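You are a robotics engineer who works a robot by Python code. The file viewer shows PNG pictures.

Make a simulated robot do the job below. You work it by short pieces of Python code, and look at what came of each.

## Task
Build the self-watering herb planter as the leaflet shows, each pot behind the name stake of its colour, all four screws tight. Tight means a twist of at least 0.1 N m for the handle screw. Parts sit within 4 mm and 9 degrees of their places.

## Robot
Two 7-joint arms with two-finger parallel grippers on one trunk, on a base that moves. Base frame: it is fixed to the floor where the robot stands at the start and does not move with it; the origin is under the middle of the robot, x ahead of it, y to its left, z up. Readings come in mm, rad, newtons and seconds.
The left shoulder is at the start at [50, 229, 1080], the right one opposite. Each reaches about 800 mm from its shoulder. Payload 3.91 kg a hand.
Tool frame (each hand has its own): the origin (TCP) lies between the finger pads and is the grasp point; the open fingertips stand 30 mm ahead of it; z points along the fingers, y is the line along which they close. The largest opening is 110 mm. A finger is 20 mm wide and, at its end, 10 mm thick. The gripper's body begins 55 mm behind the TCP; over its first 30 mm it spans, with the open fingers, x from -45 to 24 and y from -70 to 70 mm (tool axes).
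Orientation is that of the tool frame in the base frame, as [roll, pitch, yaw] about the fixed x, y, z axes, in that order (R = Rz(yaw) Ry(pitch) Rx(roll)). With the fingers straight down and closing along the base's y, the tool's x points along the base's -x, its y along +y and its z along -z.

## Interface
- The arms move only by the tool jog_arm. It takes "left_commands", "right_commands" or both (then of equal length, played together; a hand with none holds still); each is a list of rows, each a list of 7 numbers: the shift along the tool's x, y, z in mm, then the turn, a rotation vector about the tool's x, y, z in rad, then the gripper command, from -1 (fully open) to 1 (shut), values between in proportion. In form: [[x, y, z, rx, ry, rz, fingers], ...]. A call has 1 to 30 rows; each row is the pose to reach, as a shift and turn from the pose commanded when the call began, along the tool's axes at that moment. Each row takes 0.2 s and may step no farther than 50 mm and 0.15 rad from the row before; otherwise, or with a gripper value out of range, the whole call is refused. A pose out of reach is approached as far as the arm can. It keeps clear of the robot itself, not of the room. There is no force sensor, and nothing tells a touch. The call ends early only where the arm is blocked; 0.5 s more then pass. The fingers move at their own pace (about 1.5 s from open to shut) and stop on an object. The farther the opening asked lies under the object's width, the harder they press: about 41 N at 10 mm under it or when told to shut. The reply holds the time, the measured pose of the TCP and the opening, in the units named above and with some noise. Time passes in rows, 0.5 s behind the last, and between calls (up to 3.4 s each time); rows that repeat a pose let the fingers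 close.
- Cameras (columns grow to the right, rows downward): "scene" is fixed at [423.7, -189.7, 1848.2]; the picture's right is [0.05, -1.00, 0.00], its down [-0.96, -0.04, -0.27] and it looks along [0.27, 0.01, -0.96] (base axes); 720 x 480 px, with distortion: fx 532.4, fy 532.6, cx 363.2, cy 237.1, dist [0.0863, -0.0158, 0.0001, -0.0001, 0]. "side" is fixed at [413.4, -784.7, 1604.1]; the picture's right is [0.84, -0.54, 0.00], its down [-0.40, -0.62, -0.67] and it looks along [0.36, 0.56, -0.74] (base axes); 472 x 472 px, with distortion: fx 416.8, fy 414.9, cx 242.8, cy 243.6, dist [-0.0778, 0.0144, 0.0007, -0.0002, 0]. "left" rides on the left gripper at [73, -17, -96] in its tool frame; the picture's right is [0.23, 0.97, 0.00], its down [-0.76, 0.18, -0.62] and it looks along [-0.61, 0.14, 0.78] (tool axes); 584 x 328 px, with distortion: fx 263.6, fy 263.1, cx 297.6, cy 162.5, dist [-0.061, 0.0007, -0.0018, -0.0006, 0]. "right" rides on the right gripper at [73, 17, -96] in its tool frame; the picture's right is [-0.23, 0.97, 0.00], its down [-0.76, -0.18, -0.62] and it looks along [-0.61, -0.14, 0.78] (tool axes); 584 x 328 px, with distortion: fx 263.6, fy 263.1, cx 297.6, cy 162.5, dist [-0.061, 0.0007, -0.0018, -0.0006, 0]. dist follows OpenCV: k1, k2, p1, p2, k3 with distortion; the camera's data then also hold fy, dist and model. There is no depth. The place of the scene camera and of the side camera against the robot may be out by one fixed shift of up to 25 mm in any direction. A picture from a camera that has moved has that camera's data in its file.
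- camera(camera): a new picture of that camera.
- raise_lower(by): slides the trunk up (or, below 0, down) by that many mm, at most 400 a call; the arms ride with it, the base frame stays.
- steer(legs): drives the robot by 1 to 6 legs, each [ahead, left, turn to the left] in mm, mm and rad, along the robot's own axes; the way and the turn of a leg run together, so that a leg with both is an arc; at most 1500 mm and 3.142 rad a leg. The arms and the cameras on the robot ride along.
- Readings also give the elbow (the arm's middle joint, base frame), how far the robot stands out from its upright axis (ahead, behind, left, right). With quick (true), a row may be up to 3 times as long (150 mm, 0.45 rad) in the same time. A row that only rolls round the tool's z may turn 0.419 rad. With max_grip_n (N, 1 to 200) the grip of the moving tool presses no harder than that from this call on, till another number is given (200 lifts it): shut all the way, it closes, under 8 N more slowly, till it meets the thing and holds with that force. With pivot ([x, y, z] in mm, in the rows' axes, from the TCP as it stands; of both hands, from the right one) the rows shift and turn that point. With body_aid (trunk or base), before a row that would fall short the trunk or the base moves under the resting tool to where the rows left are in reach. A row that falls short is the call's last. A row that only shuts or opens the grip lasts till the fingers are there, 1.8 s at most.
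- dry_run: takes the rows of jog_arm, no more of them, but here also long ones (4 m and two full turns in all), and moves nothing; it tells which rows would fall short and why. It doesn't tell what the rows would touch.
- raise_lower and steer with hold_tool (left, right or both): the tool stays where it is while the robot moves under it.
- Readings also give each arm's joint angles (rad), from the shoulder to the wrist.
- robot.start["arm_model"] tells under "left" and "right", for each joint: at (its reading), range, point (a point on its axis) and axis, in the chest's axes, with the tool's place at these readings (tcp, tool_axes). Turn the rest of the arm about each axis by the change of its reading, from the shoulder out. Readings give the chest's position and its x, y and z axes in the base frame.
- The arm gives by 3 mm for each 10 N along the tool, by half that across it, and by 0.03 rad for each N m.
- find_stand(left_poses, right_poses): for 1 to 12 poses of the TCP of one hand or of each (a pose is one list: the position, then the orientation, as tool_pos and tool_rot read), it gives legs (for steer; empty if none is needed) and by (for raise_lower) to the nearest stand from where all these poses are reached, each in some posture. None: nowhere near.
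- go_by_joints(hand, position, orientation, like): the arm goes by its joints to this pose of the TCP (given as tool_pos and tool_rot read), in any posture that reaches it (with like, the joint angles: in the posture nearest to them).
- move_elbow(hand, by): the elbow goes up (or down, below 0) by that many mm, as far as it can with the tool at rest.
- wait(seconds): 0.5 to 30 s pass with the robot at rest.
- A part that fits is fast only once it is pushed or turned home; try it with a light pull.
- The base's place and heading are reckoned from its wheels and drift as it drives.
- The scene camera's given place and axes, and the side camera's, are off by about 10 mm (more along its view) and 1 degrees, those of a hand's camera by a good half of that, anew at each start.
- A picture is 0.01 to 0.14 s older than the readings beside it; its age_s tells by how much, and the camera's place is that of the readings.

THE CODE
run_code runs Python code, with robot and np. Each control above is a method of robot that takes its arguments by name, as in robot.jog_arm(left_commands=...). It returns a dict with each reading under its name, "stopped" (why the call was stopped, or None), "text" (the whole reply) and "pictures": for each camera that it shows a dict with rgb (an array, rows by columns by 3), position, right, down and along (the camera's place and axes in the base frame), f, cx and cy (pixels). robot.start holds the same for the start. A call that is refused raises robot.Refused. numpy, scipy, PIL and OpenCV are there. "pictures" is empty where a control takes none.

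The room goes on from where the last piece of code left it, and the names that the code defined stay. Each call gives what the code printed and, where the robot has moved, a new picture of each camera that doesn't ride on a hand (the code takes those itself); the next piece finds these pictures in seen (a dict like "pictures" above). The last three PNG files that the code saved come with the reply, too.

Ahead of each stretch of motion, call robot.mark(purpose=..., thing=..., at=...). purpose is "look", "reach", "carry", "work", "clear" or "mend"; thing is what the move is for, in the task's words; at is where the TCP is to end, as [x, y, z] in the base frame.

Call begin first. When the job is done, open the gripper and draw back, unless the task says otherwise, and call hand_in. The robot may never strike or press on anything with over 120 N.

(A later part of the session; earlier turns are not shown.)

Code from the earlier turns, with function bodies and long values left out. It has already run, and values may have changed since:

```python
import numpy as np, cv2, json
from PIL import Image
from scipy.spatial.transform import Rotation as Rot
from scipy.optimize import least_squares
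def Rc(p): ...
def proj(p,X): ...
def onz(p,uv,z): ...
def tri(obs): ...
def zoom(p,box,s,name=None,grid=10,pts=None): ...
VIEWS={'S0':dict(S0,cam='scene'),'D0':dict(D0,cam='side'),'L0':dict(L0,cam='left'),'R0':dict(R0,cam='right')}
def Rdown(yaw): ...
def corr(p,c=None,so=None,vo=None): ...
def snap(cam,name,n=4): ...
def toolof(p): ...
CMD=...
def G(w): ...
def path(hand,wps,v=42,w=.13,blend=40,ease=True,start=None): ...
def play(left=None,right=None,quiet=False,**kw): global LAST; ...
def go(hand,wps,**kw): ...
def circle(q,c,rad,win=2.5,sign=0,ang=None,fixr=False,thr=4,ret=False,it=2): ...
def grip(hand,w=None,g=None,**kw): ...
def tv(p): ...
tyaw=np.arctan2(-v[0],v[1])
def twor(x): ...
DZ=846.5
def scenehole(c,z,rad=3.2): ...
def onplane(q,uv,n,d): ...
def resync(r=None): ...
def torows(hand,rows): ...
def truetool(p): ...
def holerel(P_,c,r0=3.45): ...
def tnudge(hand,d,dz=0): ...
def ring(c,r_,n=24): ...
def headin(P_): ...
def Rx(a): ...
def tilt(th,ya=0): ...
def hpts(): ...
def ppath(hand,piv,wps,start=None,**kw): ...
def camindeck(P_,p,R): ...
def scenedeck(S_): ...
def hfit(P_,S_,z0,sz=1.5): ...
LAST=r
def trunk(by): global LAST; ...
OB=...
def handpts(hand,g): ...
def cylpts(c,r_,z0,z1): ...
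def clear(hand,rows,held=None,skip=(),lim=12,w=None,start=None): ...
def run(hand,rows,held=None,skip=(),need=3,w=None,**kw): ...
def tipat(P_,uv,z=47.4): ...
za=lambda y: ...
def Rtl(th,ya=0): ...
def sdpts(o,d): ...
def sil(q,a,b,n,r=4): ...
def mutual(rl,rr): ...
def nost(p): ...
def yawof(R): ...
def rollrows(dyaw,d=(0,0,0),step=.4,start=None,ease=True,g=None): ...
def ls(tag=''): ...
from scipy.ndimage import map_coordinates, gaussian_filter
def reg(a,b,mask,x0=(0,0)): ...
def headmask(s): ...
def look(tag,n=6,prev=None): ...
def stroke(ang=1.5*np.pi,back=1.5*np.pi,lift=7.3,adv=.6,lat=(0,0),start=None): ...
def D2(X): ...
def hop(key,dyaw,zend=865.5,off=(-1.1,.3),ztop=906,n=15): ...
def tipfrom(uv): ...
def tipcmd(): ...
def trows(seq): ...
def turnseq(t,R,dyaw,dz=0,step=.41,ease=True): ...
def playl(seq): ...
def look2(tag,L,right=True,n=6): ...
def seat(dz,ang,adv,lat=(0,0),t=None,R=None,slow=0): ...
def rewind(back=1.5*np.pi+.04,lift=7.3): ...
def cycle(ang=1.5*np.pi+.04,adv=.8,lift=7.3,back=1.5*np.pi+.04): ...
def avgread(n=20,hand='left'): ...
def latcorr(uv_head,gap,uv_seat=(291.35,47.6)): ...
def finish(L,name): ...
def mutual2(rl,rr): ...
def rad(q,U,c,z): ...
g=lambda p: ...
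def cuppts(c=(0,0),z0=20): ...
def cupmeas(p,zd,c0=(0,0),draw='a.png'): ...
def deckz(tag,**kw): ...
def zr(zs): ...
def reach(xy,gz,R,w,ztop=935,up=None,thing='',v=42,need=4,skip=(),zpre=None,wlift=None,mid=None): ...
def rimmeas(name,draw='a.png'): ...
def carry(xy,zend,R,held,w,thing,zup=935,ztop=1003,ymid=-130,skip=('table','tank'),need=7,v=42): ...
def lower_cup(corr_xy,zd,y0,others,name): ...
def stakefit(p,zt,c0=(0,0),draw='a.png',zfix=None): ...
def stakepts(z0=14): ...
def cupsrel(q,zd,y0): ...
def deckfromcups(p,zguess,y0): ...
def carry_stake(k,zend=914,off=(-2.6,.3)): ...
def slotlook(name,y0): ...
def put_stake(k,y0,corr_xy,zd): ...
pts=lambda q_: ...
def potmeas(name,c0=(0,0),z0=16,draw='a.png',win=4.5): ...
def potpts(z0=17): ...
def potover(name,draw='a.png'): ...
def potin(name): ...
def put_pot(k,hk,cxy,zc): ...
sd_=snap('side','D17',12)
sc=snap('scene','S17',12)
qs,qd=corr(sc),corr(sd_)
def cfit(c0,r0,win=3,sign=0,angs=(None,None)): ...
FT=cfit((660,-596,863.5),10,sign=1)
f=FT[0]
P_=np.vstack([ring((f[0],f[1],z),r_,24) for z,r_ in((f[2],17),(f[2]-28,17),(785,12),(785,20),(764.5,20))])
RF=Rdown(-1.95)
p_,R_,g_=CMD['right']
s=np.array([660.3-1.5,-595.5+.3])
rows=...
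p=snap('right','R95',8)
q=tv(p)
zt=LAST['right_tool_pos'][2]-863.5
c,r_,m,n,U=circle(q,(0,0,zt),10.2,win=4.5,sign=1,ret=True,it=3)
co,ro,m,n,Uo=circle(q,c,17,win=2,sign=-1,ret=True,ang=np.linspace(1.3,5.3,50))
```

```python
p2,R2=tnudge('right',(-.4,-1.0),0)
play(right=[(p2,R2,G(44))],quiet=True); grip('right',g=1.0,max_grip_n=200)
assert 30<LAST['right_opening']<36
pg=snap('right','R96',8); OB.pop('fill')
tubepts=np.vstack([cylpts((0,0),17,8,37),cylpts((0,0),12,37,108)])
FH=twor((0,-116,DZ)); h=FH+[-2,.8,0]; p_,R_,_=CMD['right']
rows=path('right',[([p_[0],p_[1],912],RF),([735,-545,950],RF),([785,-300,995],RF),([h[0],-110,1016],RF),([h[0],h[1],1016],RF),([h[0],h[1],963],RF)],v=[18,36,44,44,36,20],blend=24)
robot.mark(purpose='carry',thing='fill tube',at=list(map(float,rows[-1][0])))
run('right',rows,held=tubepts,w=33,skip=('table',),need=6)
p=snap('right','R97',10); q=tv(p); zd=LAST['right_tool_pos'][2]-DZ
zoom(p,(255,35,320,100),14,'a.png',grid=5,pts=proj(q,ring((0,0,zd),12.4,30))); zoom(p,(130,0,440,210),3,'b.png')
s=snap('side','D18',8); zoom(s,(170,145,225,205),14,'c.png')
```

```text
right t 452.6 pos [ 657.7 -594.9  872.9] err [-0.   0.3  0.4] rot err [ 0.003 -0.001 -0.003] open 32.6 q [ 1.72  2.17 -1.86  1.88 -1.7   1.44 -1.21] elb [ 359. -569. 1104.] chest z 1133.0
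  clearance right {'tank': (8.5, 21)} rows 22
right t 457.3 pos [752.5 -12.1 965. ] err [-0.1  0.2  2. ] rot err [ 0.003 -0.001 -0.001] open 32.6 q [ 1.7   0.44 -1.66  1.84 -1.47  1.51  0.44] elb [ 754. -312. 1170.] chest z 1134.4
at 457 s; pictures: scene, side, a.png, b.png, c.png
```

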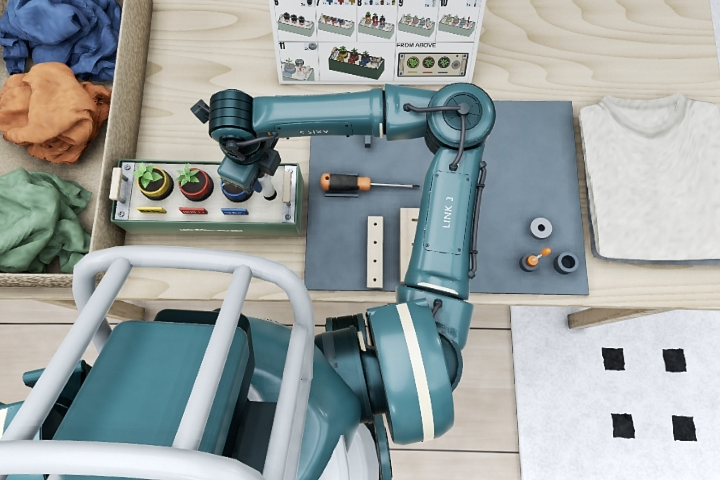

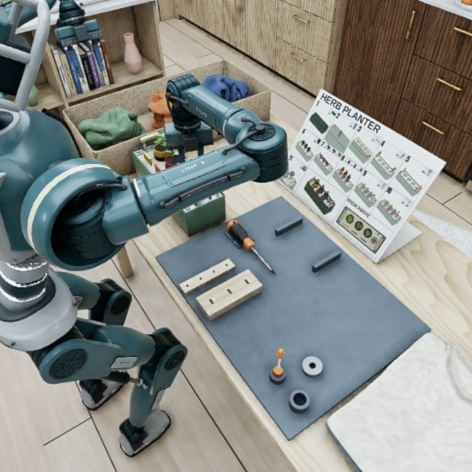

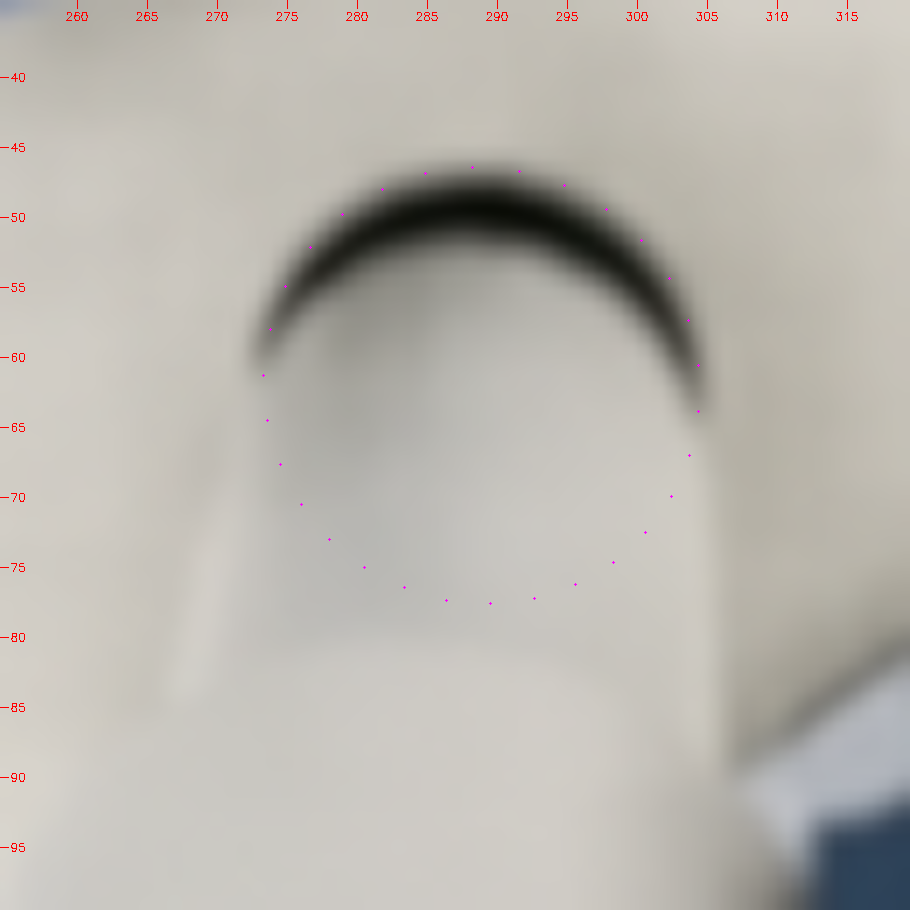

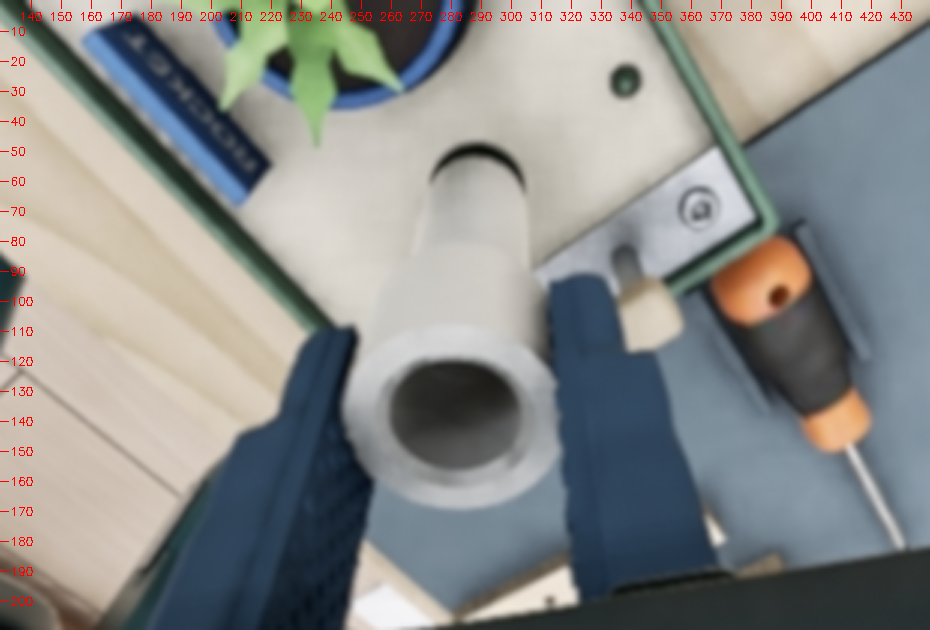

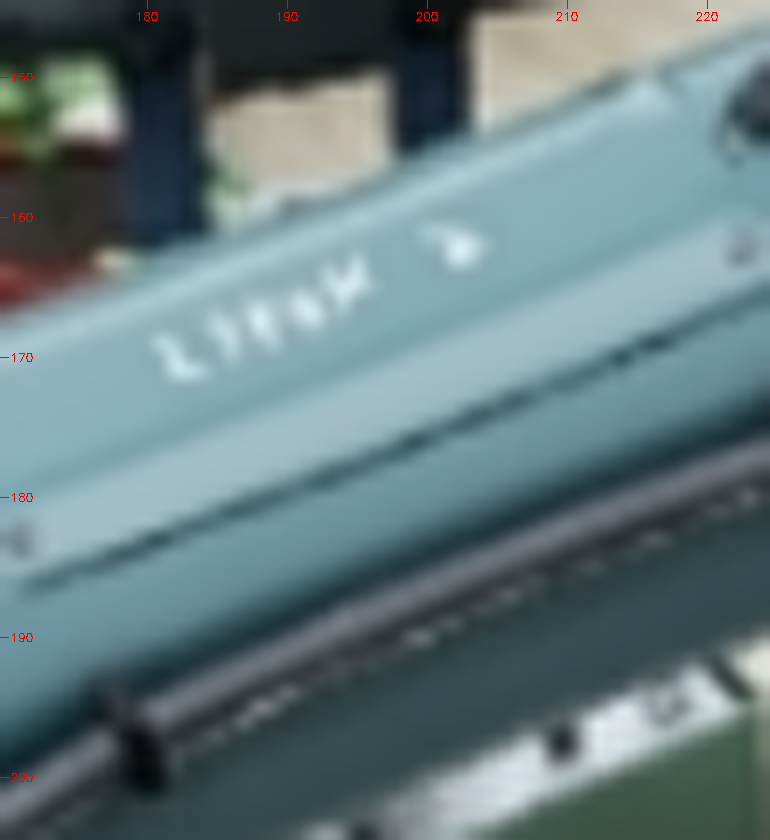

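```python
ang=np.linspace(-.75,1.4,30)
ch,rh,m,n,Uh=circle(q,(0,0,zd),12.4,win=1.8,sign=1,ang=ang,ret=True); print('hole',np.round(ch,2),round(rh,2),round(m,2),n)
ch2,_,m,n=circle(q,(0,0,zd),12.5,win=1.8,sign=1,ang=ang,fixr=True); print('hole fix',np.round(ch2,2),round(m,2))
for z in(104,106,108):
    ct,rt,m,n,Ut=circle(q,(0,0,z),11.5,win=2.2,sign=-1,ang=ang,ret=True); print('tube',np.round(ct,2),round(rt,2),round(m,2),n)
for P_ in(VIEWS['R95'],pg,p):
    c,r_,m,n=circle(tv(P_),(0,0,10.8),10.3,win=3,sign=1); print('bore',np.round(c,2),round(r_,2))
for P_ in(VIEWS['R95'],pg):
    zh=toolof(P_)[0][2]-785
    c,r_,m,n=circle(tv(P_),(0,0,zh),12,win=3,sign=-1,ang=ang); print('tube at holder',np.round(c,2),round(r_,2))
c,r_,m,n=circle(q,(46*np.sin(-1.95+np.pi/2-tyaw)*-1,46*np.cos(-1.95+np.pi/2-tyaw),zd),4,win=3,sign=1); print('pin hole',c,r_, Rdown(-1.95).T@(twor((46,-116,DZ))-twor((0,-116,DZ))))
```

```text
hole [ -1.29  -0.53 118.5 ] 13.15 0.02 30
hole fix [ -0.59  -0.28 118.5 ] 0.06
tube [  1.08   0.22 104.  ] 11.61 0.04 30
tube [ 4.30e-01 -1.00e-02  1.06e+02] 11.73 0.04 30
tube [ -0.22  -0.24 108.  ] 11.84 0.04 30
bore [-0.97 -1.26 10.8 ] 10.58
bore [-0.69 -0.69 10.8 ] 10.56
bore [-0.72 -0.68 10.8 ] 10.52
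tube at holder [-2.76 -2.39 88.51] 13.36
tube at holder [-2.1  -1.69 87.8 ] 12.93
pin hole [ 17.56000626  41.97854539 118.5       ] 3.8765032192698965 [18.24425876 42.22732554  0.        ]
at 457 s; pictures: none, as the robot has not moved
```

```python
p2,R2=tnudge('right',(-.35,-.05),-6); R_=R2; P0=p2*[1,1,0]
robot.mark(purpose='carry',thing='fill tube',at=[float(p2[0]),float(p2[1]),880.])
play(right=zr([957,952.5,949,945]))
p=snap('right','R98',8); q=tv(p); zd=LAST['right_tool_pos'][2]-DZ
def pinpos(p):
    q=tv(p); zd=LAST['right_tool_pos'][2]-DZ; e=CMD['right'][1].T@(twor((46,-116,DZ))-twor((0,-116,DZ)))
    c,r_,m,n=circle(q,(e[0],e[1],zd),3.9,win=3,sign=1,it=3); return np.round(c[:2]-e[:2],2),round(r_,2)
print(pinpos(p),'bore',np.round(circle(q,(0,0,10.8),10.3,win=3,sign=1)[0],2))
zoom(p,(255,35,320,100),12,'a.png',grid=5)
```

```text
right t 458.4 pos [753.  -12.9 948. ] err [ 0.6 -0.2  3. ] rot err [ 0.003 -0.001 -0.003] open 32.6 q [ 1.67  0.44 -1.68  1.84 -1.5   1.48  0.45] elb [ 754. -316. 1162.] chest z 1134.4
(array([-0.06, -0.26]), np.float64(3.88)) bore [-0.73 -0.69 10.8 ]
at 458 s; pictures: scene, side, a.png
```

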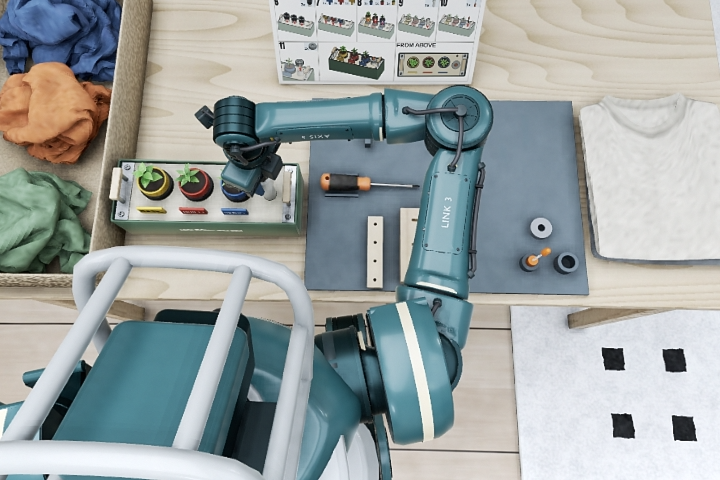

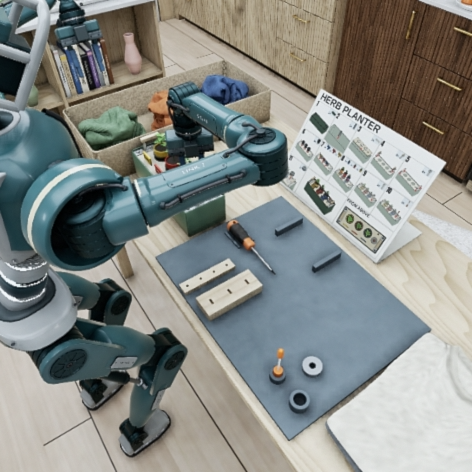

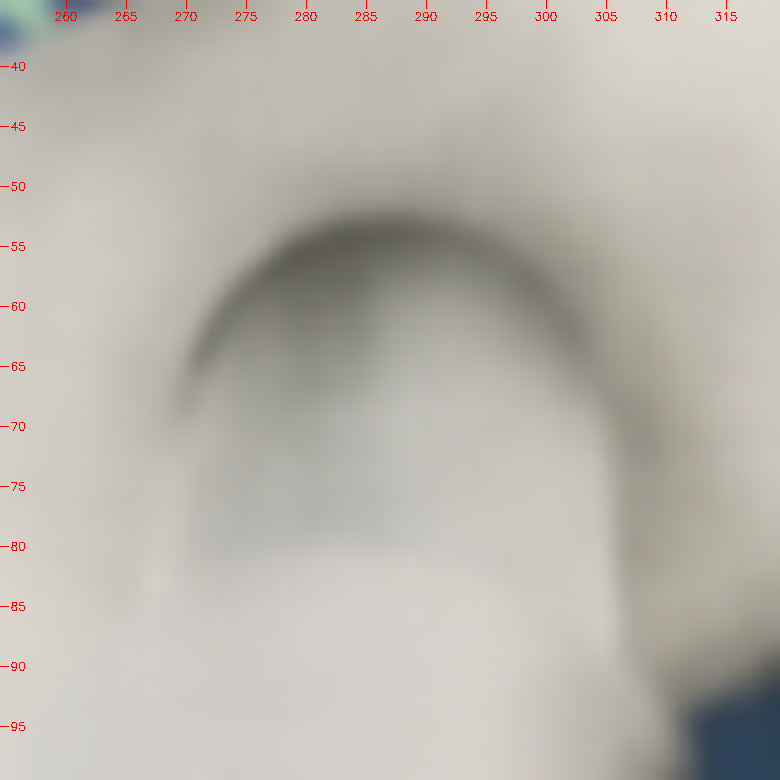

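```python
go('right',[(P0+[0,0,887],R_)],v=11)
p=snap('right','R99',8); q=tv(p)
print(pinpos(p),'bore',np.round(circle(q,(0,0,10.8),10.3,win=3,sign=1)[0],2))
zoom(p,(200,30,400,190),5,'a.png')
```

```text
right t 460.1 pos [752.3 -13.2 888.7] err [-0.1 -0.5  1.7] rot err [ 0.    -0.002 -0.002] open 32.6 q [ 1.6   0.43 -1.77  1.83 -1.6   1.38  0.46] elb [ 756. -307. 1134.] chest z 1131.5
(array([-0.25, -0.1 ]), np.float64(4.01)) bore [-0.69 -0.68 10.8 ]
at 460 s; pictures: scene, side, a.png
```

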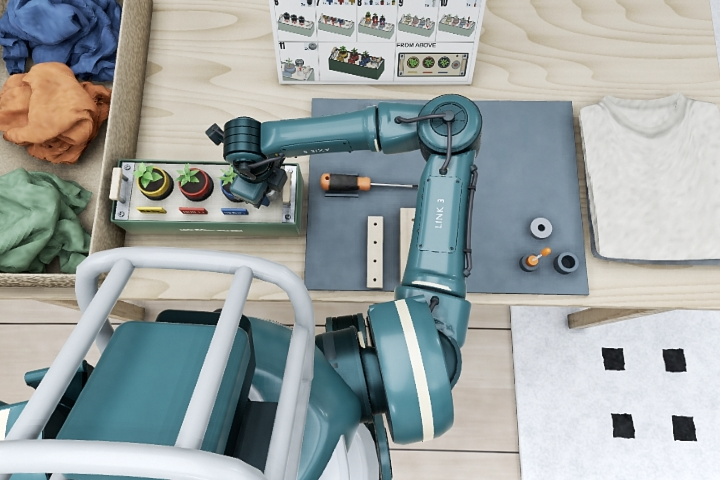

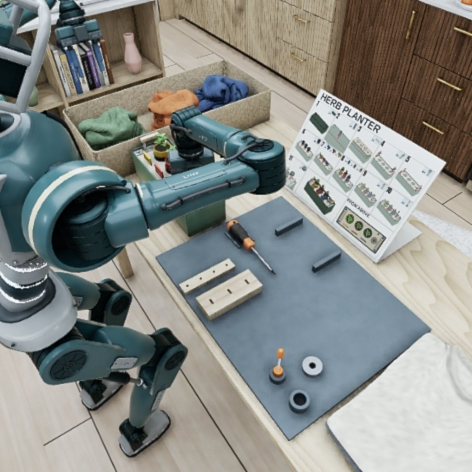

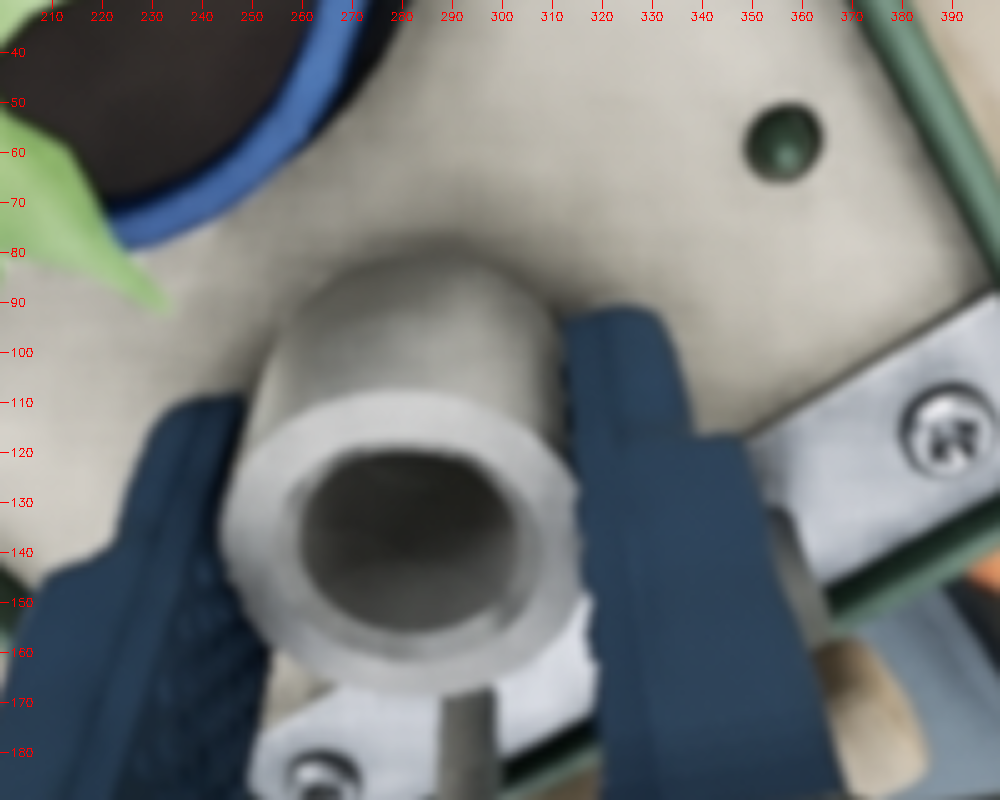

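```python
robot.mark(purpose='work',thing='fill tube',at=[float(P0[0]),float(P0[1]),874.5])
play(right=zr([882.5,878.5,874.5,874.5]))
pa=snap('right','R100',8); za=LAST['right_tool_pos'][2]
def pinpx(p,c0=(356,60)):
    im=p['fl'].mean(2); u,v=c0; w=im[v-16:v+16,u-16:u+16]; bg=np.percentile(w,70); m=np.clip(bg*.8-w,0,bg*.4); vv,uu=np.mgrid[v-16:v+16,u-16:u+16]; return np.round([(m*uu).sum()/m.sum(),(m*vv).sum()/m.sum()],2)
print('before',pinpx(VIEWS['R99']),'pressed',pinpx(pa),'bore',np.round(circle(tv(pa),(0,0,10.8),10.3,win=3,sign=1)[0],2))
play(right=zr([za-3,za+1.2]))
pb=snap('right','R101',8); print('pulled',pinpx(pb),'bore',np.round(circle(tv(pb),(0,0,10.8),10.3,win=3,sign=1)[0],2))
Image.fromarray(np.hstack([zoom(x,(235,40,375,175),4.5) for x in(pa,pb)])).save('a.png')
```

```text
right t 460.9 pos [752.9 -13.3 883.3] err [ 0.5 -0.6  8.8] rot err [ 0.003  0.    -0.001] open 32.6 q [ 1.58  0.43 -1.78  1.82 -1.61  1.37  0.45] elb [ 756. -307. 1134.] chest z 1131.7
before [356.17  57.84] pressed [358.05  60.89] bore [-0.73 -0.69 10.8 ]
right t 461.6 pos [753.8 -13.1 883.5] err [ 1.4 -0.4 -1. ] rot err [-0.001 -0.    -0.002] open 32.6 q [ 1.59  0.43 -1.77  1.82 -1.61  1.38  0.46] elb [ 756. -307. 1134.] chest z 1131.4
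pulled [357.45  60.36] bore [-0.74 -0.68 10.8 ]
at 462 s; pictures: scene, side, a.png
```

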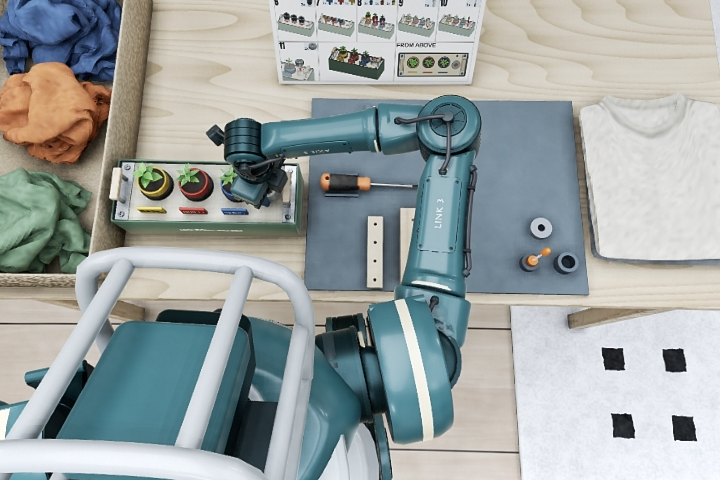

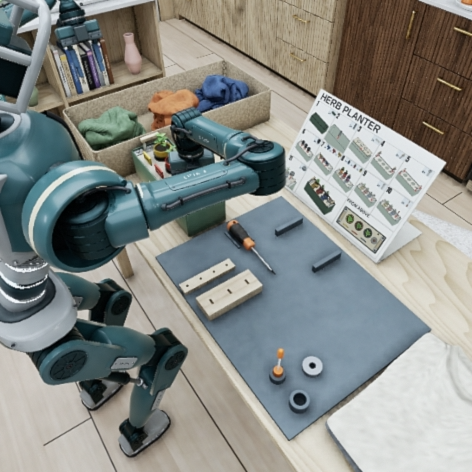

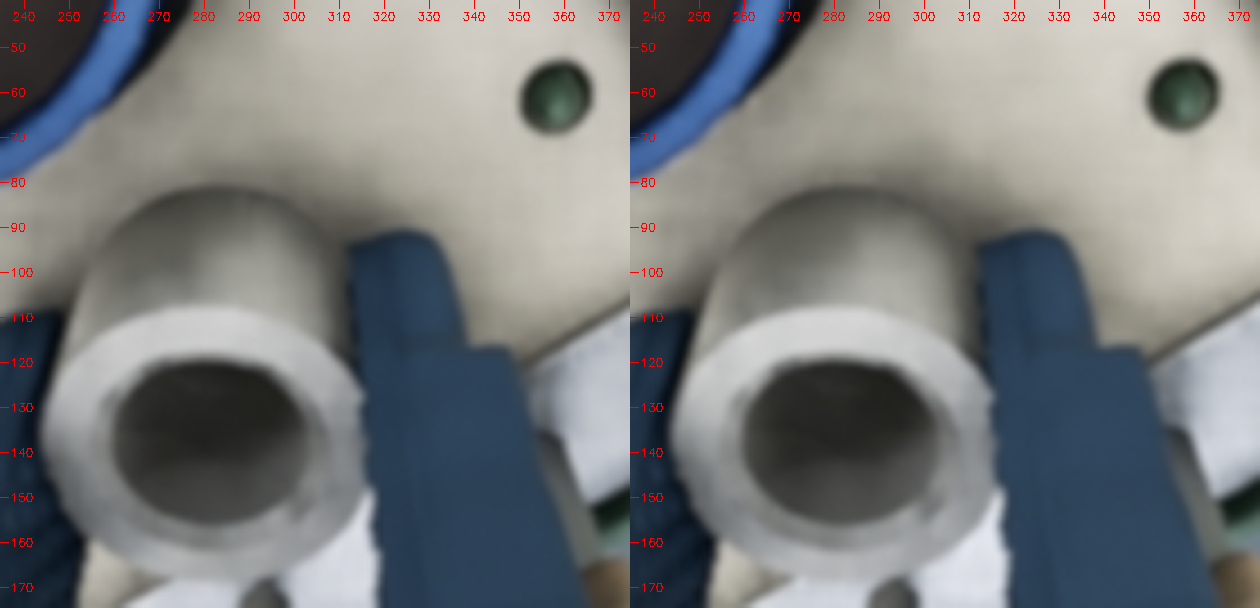

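```python
play(right=zr([za+3.2]))
pc=snap('right','R102',8); print('pulled',pinpx(pc),'bore',np.round(circle(tv(pc),(0,0,10.8),10.3,win=3,sign=1)[0],2))
Image.fromarray(np.hstack([zoom(x,(235,40,375,175),4.5) for x in(pa,pc)])).save('a.png')
```

```text
right t 462.1 pos [753.  -12.5 887.2] err [0.6 0.2 0.7] rot err [0.001 0.001 0.   ] open 32.6 q [ 1.59  0.43 -1.77  1.83 -1.6   1.38  0.46] elb [ 755. -310. 1134.] chest z 1131.6
pulled [356.36  58.36] bore [-0.76 -0.69 10.8 ]
at 462 s; pictures: scene, side, a.png
```

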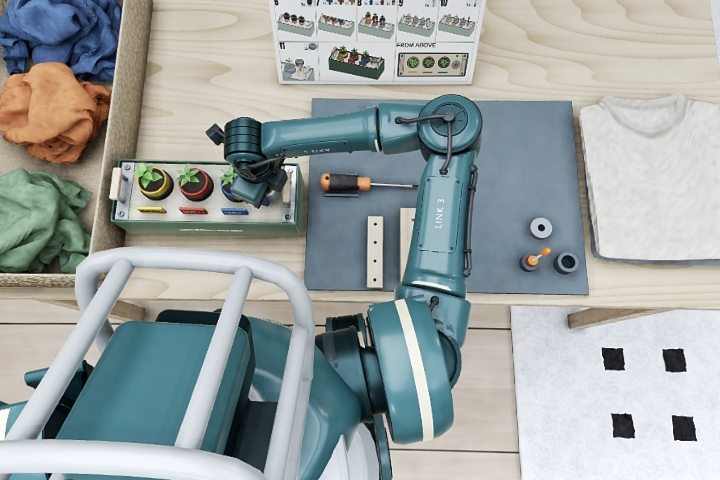

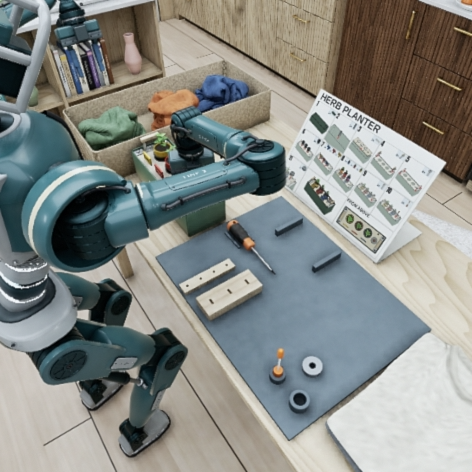

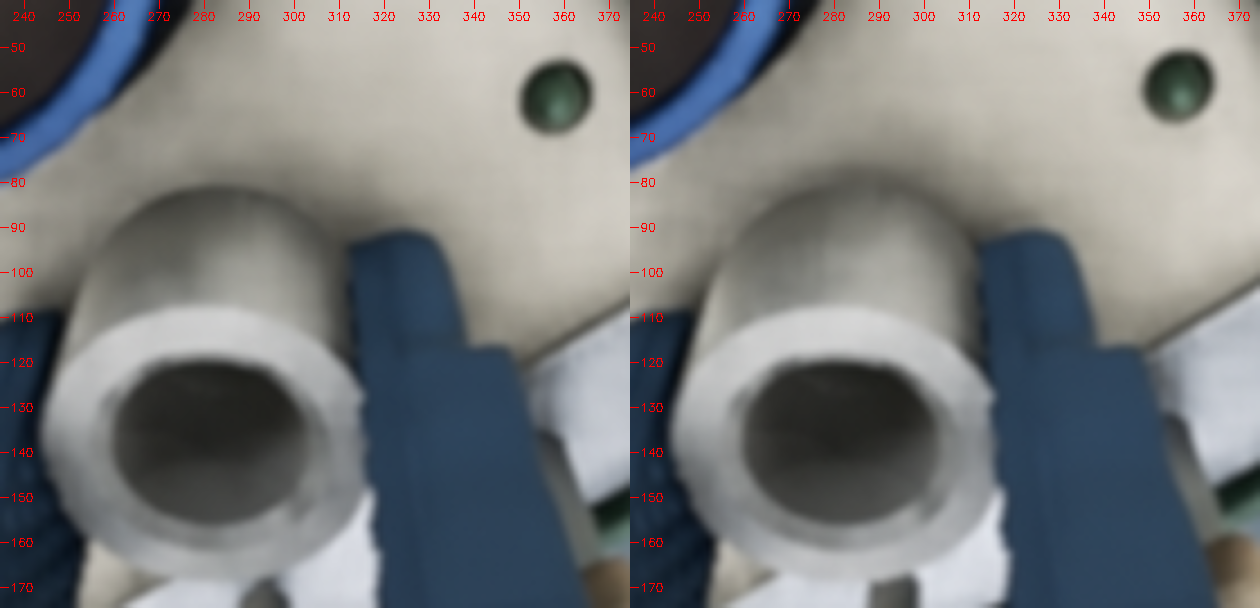

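```python
def reg2(a,b,box,x0=(.01,.01)):
    A=a['fl'].mean(2).astype(float); B=b['fl'].mean(2).astype(float); vv,uu=np.mgrid[box[1]:box[3],box[0]:box[2]]; vv=vv.ravel(); uu=uu.ravel(); A=A[vv,uu]
    x0b,y0b=max(box[0]-12,0),max(box[1]-12,0); Bc=B[y0b:box[3]+12,x0b:box[2]+12]
    s=least_squares(lambda x:map_coordinates(Bc,[vv-y0b+x[1],uu-x0b+x[0]],order=3,mode='nearest')*x[2]+x[3]-A,[x0[0],x0[1],1,0],loss='soft_l1',f_scale=4)
    J=s.jac[:,:2]; return s.x[:2],J.T@J
def relmove(a,b,feats):
    q=tv(a); X=[];D=[];Wt=[]
    for box,z in feats:
        c=((box[0]+box[2]-1)/2,(box[1]+box[3]-1)/2); X.append(onz(q,[c],z)[0]); d,H=reg2(a,b,box); D.append(d); H=H/np.linalg.eigvalsh(H).max(); Wt.append(np.linalg.cholesky(H+1e-6*np.eye(2)).T)
    X=np.array(X); c0=np.array([0,0,37.])
    def f(x):
        Y=(X-c0)@Rot.from_rotvec(x[3:]).as_matrix().T+c0+x[:3]; e=proj(q,Y)-proj(q,X)-np.array(D)
        return np.concatenate([W@r for W,r in zip(Wt,e)])
    s=least_squares(f,np.zeros(6)+1e-4,x_scale=[1,1,1,.01,.01,.01]); return np.round(s.x[:3],2),np.round(s.x[3:],4),round(np.abs(s.fun).max(),2)
Image.fromarray(cv2.resize(pa['rgb'][:210],None,fx=2.5,fy=2.5,interpolation=cv2.INTER_CUBIC)).save('a.png')
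feats=[((346,49,370,73),37),((378,108,406,136),30),((254,178,280,196),30),((400,70,425,100),30),((245,10,285,55),5),((150,110,200,150),12),((350,0,390,30),30)]
for nm,b in(('pull 1',pb),('pull 2',pc),('before',VIEWS['R99'])): print(nm,relmove(pa,b,feats))
```

```text
pull 1 (array([ 0.03, -0.09,  0.94]), array([ 0.0017,  0.0037, -0.    ]), np.float64(0.09))
pull 2 (array([ 0.09, -0.11,  3.56]), array([-0.0018,  0.0063, -0.0002]), np.float64(0.7))
before (array([ 0.1 , -0.08,  4.28]), array([-0.0019,  0.0092, -0.0004]), np.float64(0.68))
at 462 s; pictures: a.png
```

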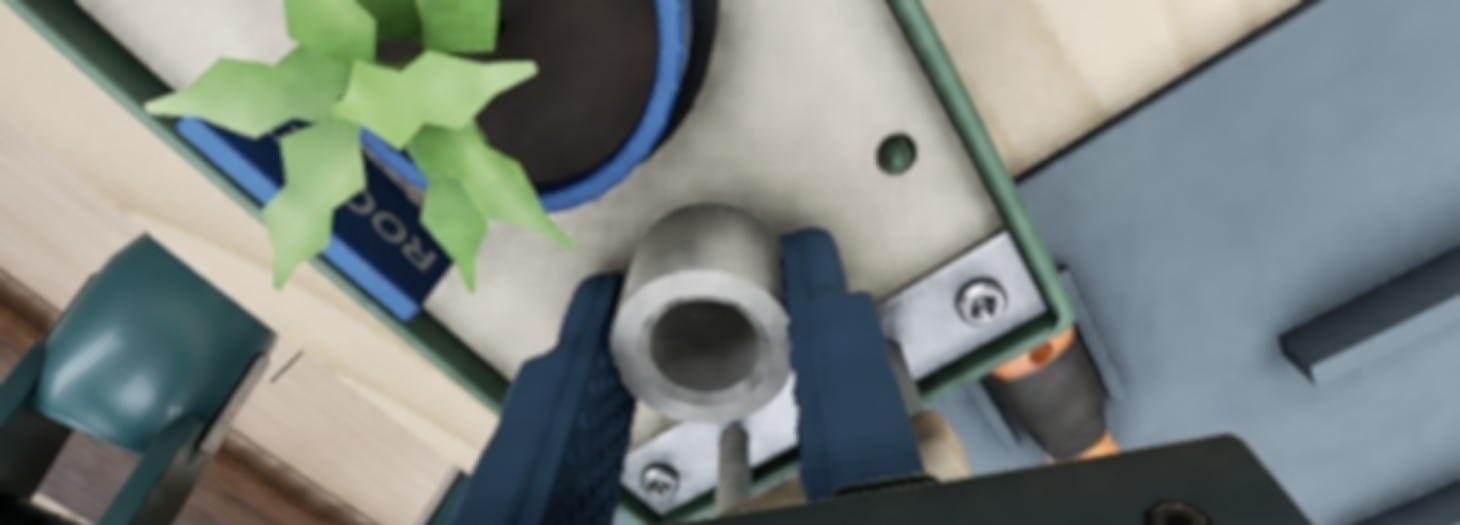

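```python
play(right=zr([900,913,913,900,888,881,875,871,871]))
pa2=snap('right','R103',8); print('pressed',relmove(pa,pa2,feats),'bore',np.round(circle(tv(pa2),(0,0,10.8),10.3,win=3,sign=1)[0],2))
play(right=zr([879,884.8]))
pb2=snap('right','R104',8); print('pulled',relmove(pa2,pb2,feats),'bore',np.round(circle(tv(pb2),(0,0,10.8),10.3,win=3,sign=1)[0],2))
```

```text
right t 464.0 pos [754.2 -13.4 882.8] err [ 1.8 -0.7 11.8] rot err [ 0.003  0.    -0.003] open 32.6 q [ 1.58  0.43 -1.77  1.82 -1.61  1.38  0.45] elb [ 756. -309. 1131.] chest z 1131.9
pressed (array([ 0.03, -0.58, -0.02]), array([ 0.0009, -0.0004,  0.0001]), np.float64(0.09)) bore [-0.78 -0.69 10.8 ]
right t 464.8 pos [753.7 -13.  885.6] err [ 1.3 -0.3  0.8] rot err [-0.003  0.002  0.   ] open 32.6 q [ 1.58  0.43 -1.76  1.82 -1.61  1.39  0.45] elb [ 757. -309. 1131.] chest z 1132.6
pulled (array([-0.05,  0.27,  2.26]), array([-0.0007,  0.0053,  0.0001]), np.float64(0.24)) bore [-0.76 -0.72 10.8 ]
at 465 s; pictures: scene, side
```

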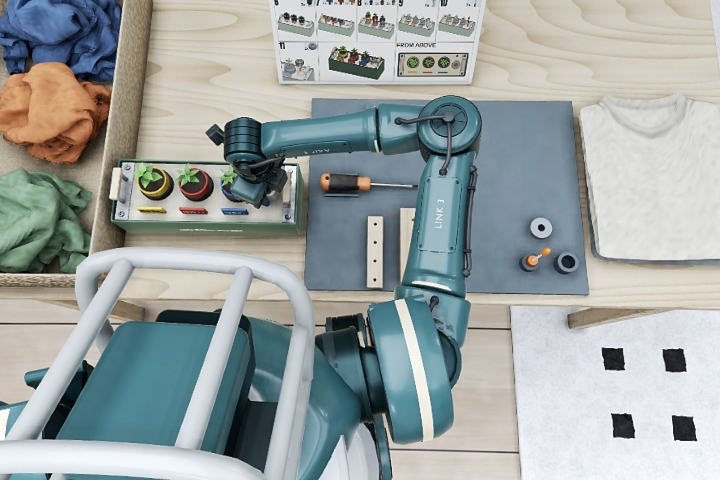

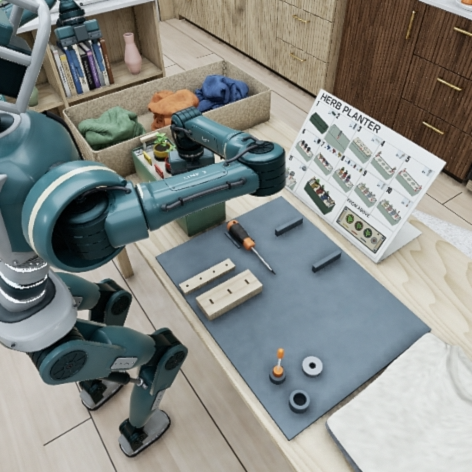

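```python
robot.mark(purpose='clear',thing='fill tube',at=[float(P0[0]),float(P0[1]),882.])
play(right=zr([881.5]),quiet=True); grip('right',46)
OB['fillH']=('c',FH[:2],17,874.5)
p=snap('right','R105',8); print('released',relmove(pa,p,feats),'bore',np.round(circle(tv(p),(0,0,10.8),10.3,win=3,sign=1)[0],2))
LF=np.array([1130,-260,880.])
best=[]
for n,v in VIEWS.items():
    if v['cam'] in('left','right'):
        Y=(LF-v['position'])@Rc(v)
        if Y[2]>50 and abs(Y[0]/Y[2])<1.05 and -.62<Y[1]/Y[2]<.15: best.append((round(Y[2]),n,np.round(proj(v,LF)[0]).tolist()))
print(sorted(best)[:12])
s=snap('side','D19',24); zoom(s,(295,130,445,265),9,'b.png',grid=0)
sc=snap('scene','S19',24); zoom(sc,(390,0,485,50),14,'c.png',grid=0)
```

```text
right t 465.9 pos [754.  -12.9 882.2] err [ 1.6 -0.2  0.7] rot err [ 0.005 -0.    -0.003] open 46.6 q [ 1.58  0.43 -1.76  1.82 -1.61  1.38  0.46] elb [ 754. -307. 1131.] chest z 1132.8
released (array([-0.2 , -0.24,  0.14]), array([-0.0001,  0.0005,  0.0007]), np.float64(0.09)) bore [-0.84 -0.61 10.8 ]
[(396, 'R32', [550.0, 148.0]), (426, 'ho3', [501.0, 116.0]), (426, 'ho5', [501.0, 115.0]), (427, 'ho4', [500.0, 113.0]), (427, 'ho7', [500.0, 115.0]), (496, 'L3', [474.0, 96.0]), (496, 'ho2', [474.0, 96.0])]
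at 466 s; pictures: scene, side, b.png, c.png
```

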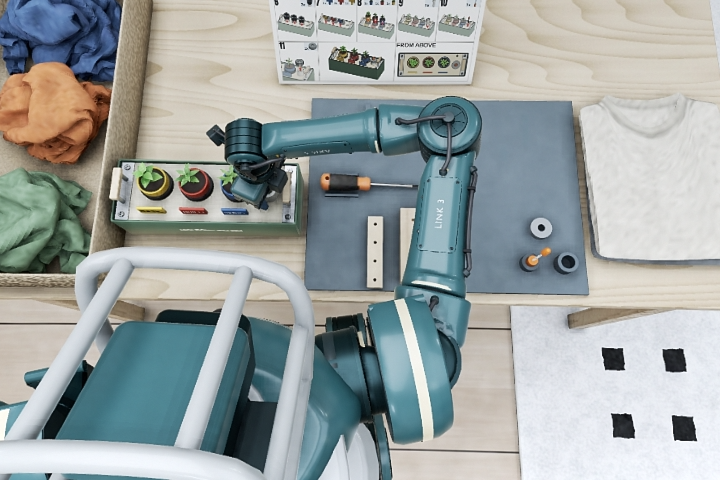

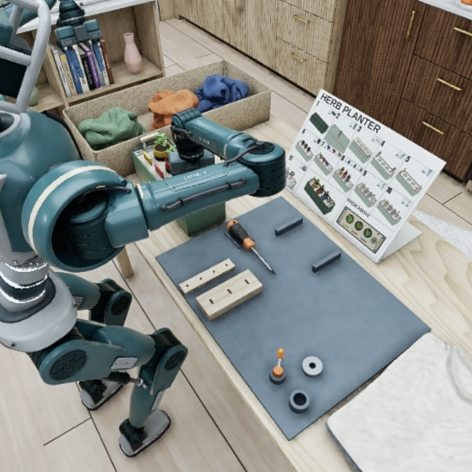

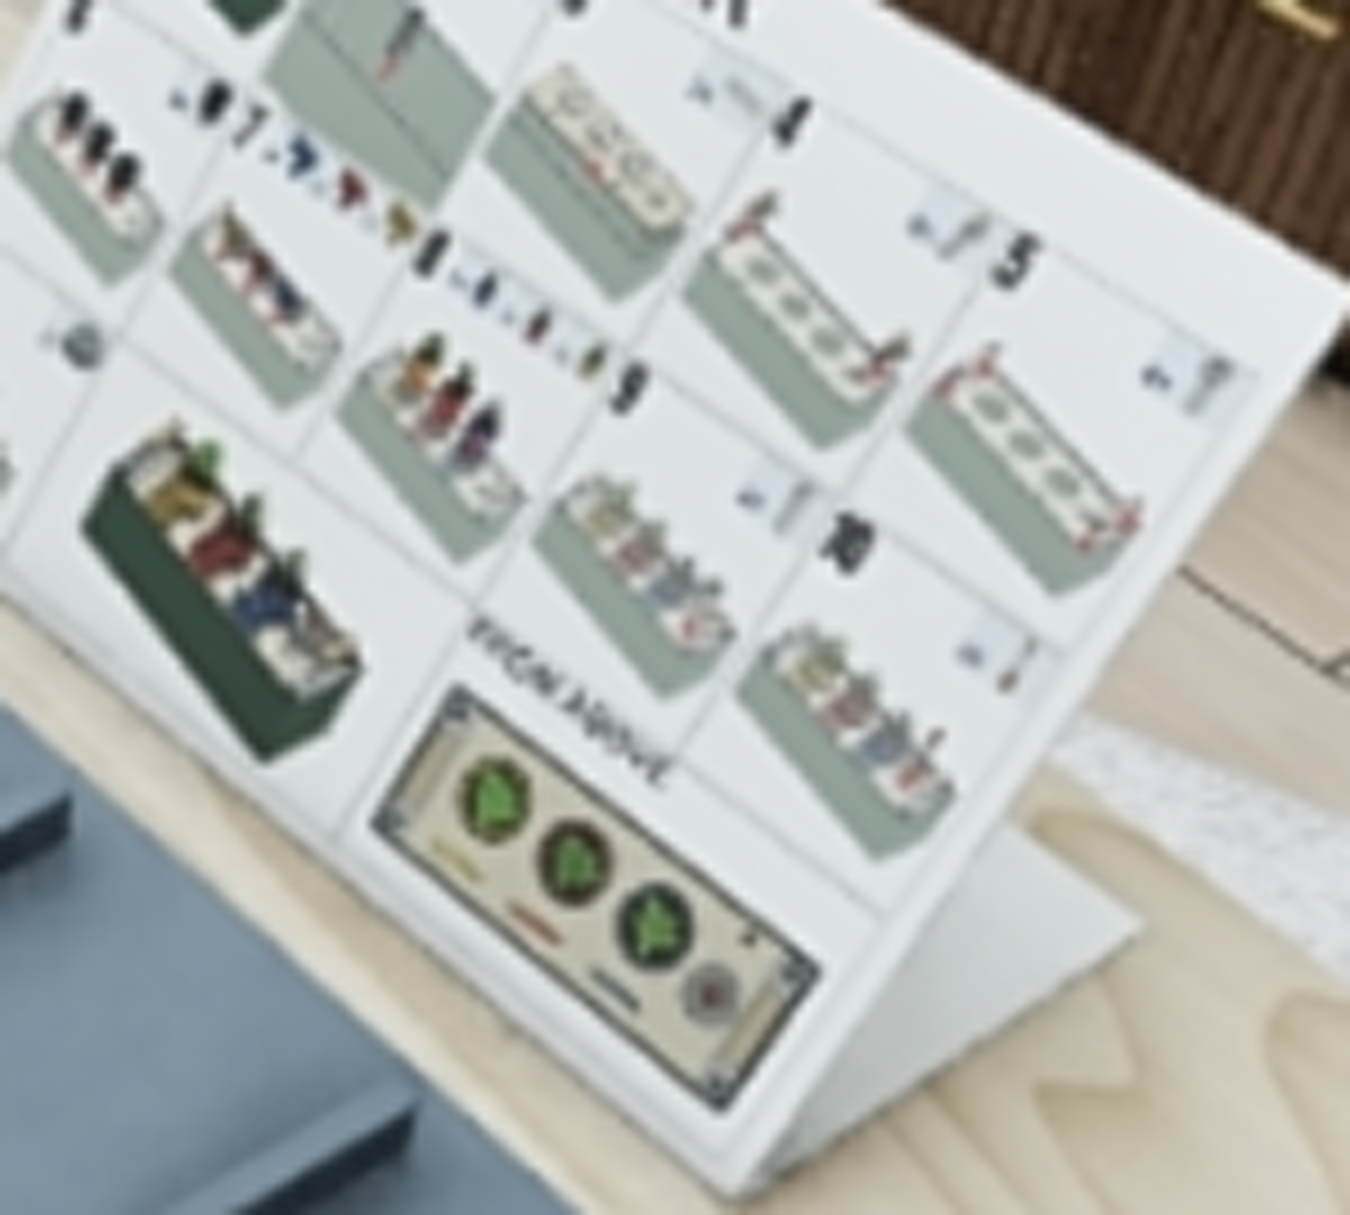

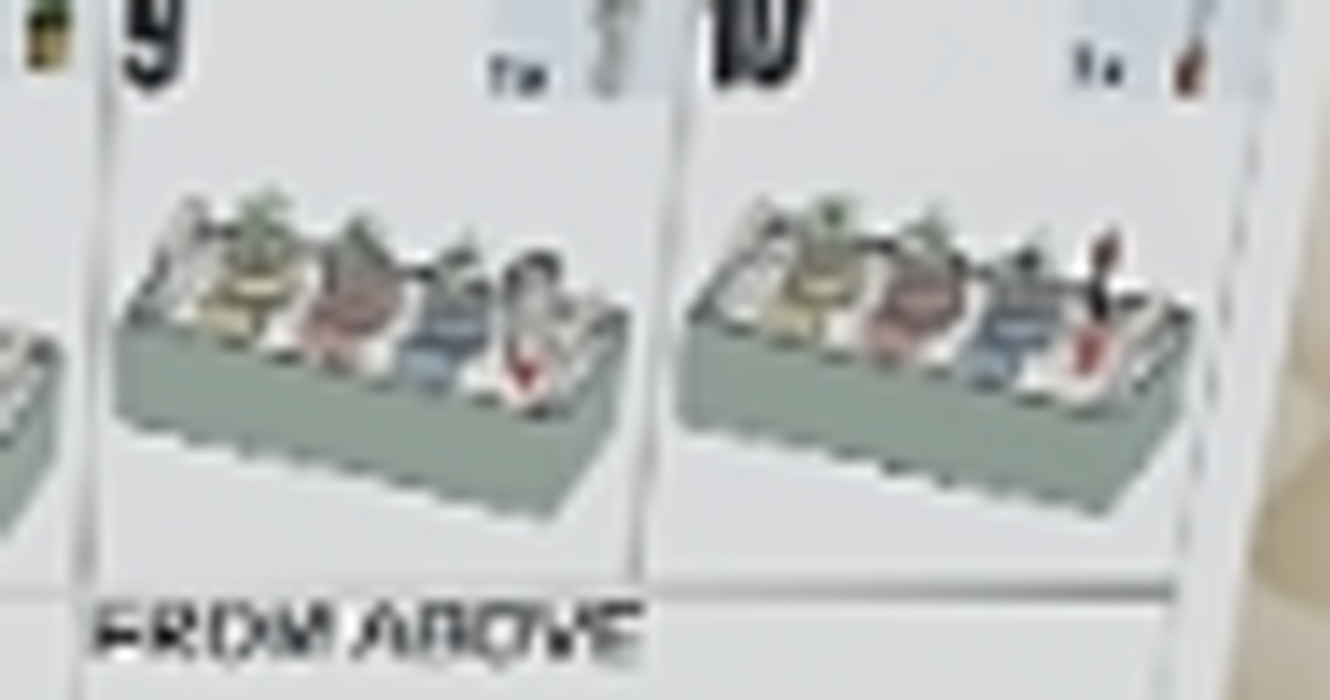

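```python
OB['holder']=('c',[660.3,-595.5],20,786)
p_,R_,g_=CMD['right']; s=np.array([658.3-1.0,-525.4+.2])
rows=path('right',[([p_[0],p_[1],948],R_,g_),([760,-300,950],RF,G(32)),([s[0],s[1],945],RF,G(32)),([s[0],s[1],904],RF,G(32))],v=[26,46,46,15],blend=24)
robot.mark(purpose='reach',thing='float',at=list(map(float,rows[-1][0])))
run('right',rows,need=3)
p=snap('right','R106',8); q=tv(p); zt=LAST['right_tool_pos'][2]-885
zoom(p,(245,25,325,145),8,'a.png',pts=proj(q,np.vstack([ring((0,0,z),r_,20) for z,r_ in((zt,5.5),(zt+25,5.5),(zt+84.6,9.5))])))
```

```text
clearance right {'tank': (7.9, 0), 'barR': (5.8, 0), 'float': (9.0, 17), 'fillH': (3.8, 1)} rows 18
right t 469.8 pos [ 656.3 -526.5  905.6] err [-1.  -1.3  1.6] rot err [ 0.004  0.001 -0.003] open 31.6 q [ 1.75  2.18 -1.81  2.12 -1.7   1.55 -0.99] elb [ 359. -568. 1106.] chest z 1137.8
at 470 s; pictures: scene, side, a.png
```

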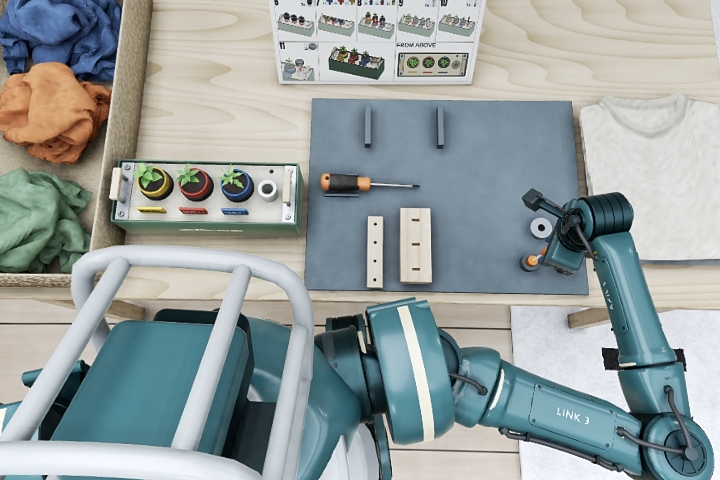

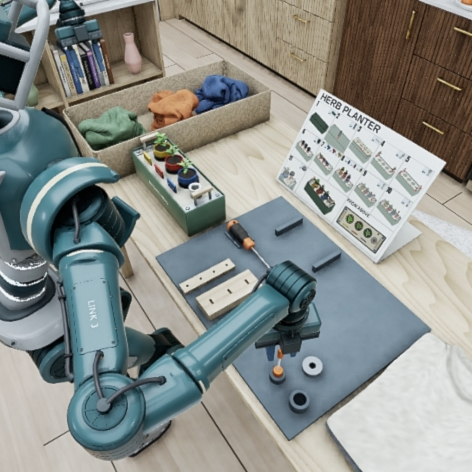

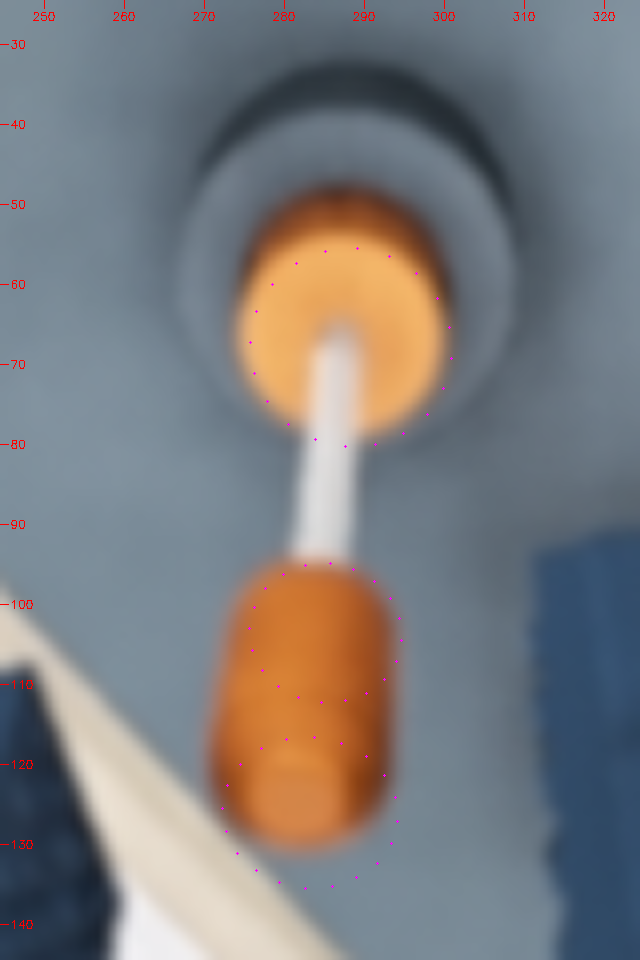

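```python
cb,rb,m,n=circle(q,(1,-.7,zt+84.6),9.5,win=2,ang=np.r_[np.linspace(-2.3,2.8,50)]); print('body',np.round(cb,2),round(rb,2),round(m,2))
print(onz(q,[(281.8,124)],zt))
p2,R2=tnudge('right',(1.1,-.6),-2)
play(right=[(p2,R2,G(24))],quiet=True); grip('right',g=1.0,max_grip_n=20)
assert 8<LAST['right_opening']<13
pg=snap('right','R107',8); zt=LAST['right_tool_pos'][2]-885; print(zt)
cb,rb,m,n=circle(tv(pg),(0,0,zt+84.6),9.5,win=2,ang=np.r_[np.linspace(-2.3,2.8,50)]); print('body',np.round(cb,2),round(rb,2),round(m,2))
OB.pop('float'); OB['floatb']=('c',[658.3,-525.4],18,781)
flpts=np.vstack([cylpts((0,0),5.5,19,44),cylpts((0,0),2,44,103),cylpts((0,0),9.5,103,139.5)])
h=FH+[-1.8,.5,0]; p_,R_,_=CMD['right']
rows=path('right',[([p_[0],p_[1],942],RF),([735,-480,975],RF),([785,-300,1020],RF),([h[0],-110,1047],RF),([h[0],h[1],1047],RF),([h[0],h[1],1021],RF)],v=[18,34,42,42,32,14],blend=22)
robot.mark(purpose='carry',thing='float',at=list(map(float,rows[-1][0])))
run('right',rows,held=flpts,w=11,skip=('table','floatb'),need=4)
p=snap('right','R108',10); q=tv(p); zd=LAST['right_tool_pos'][2]-874.5
zoom(p,(255,15,325,125),9,'a.png',grid=5,pts=proj(q,ring((0,0,zd),17,30))); zoom(p,(130,0,440,210),3,'b.png')
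```

```text
body [  1.41  -0.6  105.2 ] 9.6 0.06
[[ 1.47732569 -0.35030873 20.6       ]]
right t 471.8 pos [ 659.4 -523.5  903.4] err [2.3 0.5 1.4] rot err [ 0.004  0.001 -0.003] open 10.5 q [ 1.75  2.17 -1.82  2.12 -1.7   1.54 -0.98] elb [ 361. -567. 1105.] chest z 1137.8
18.399999999999977
body [ -0.46  -0.69 103.  ] 9.53 0.06
  clearance right {'fillH': (7.0, 20)} rows 21
right t 476.5 pos [ 753.5  -12.5 1021.6] err [0.7 0.1 0.6] rot err [ 0.004  0.001 -0.003] open 10.5 q [ 1.8   0.44 -1.6   1.81 -1.35  1.59  0.43] elb [ 749. -313. 1200.] chest z 1135.5
at 476 s; pictures: scene, side, a.png, b.png
```

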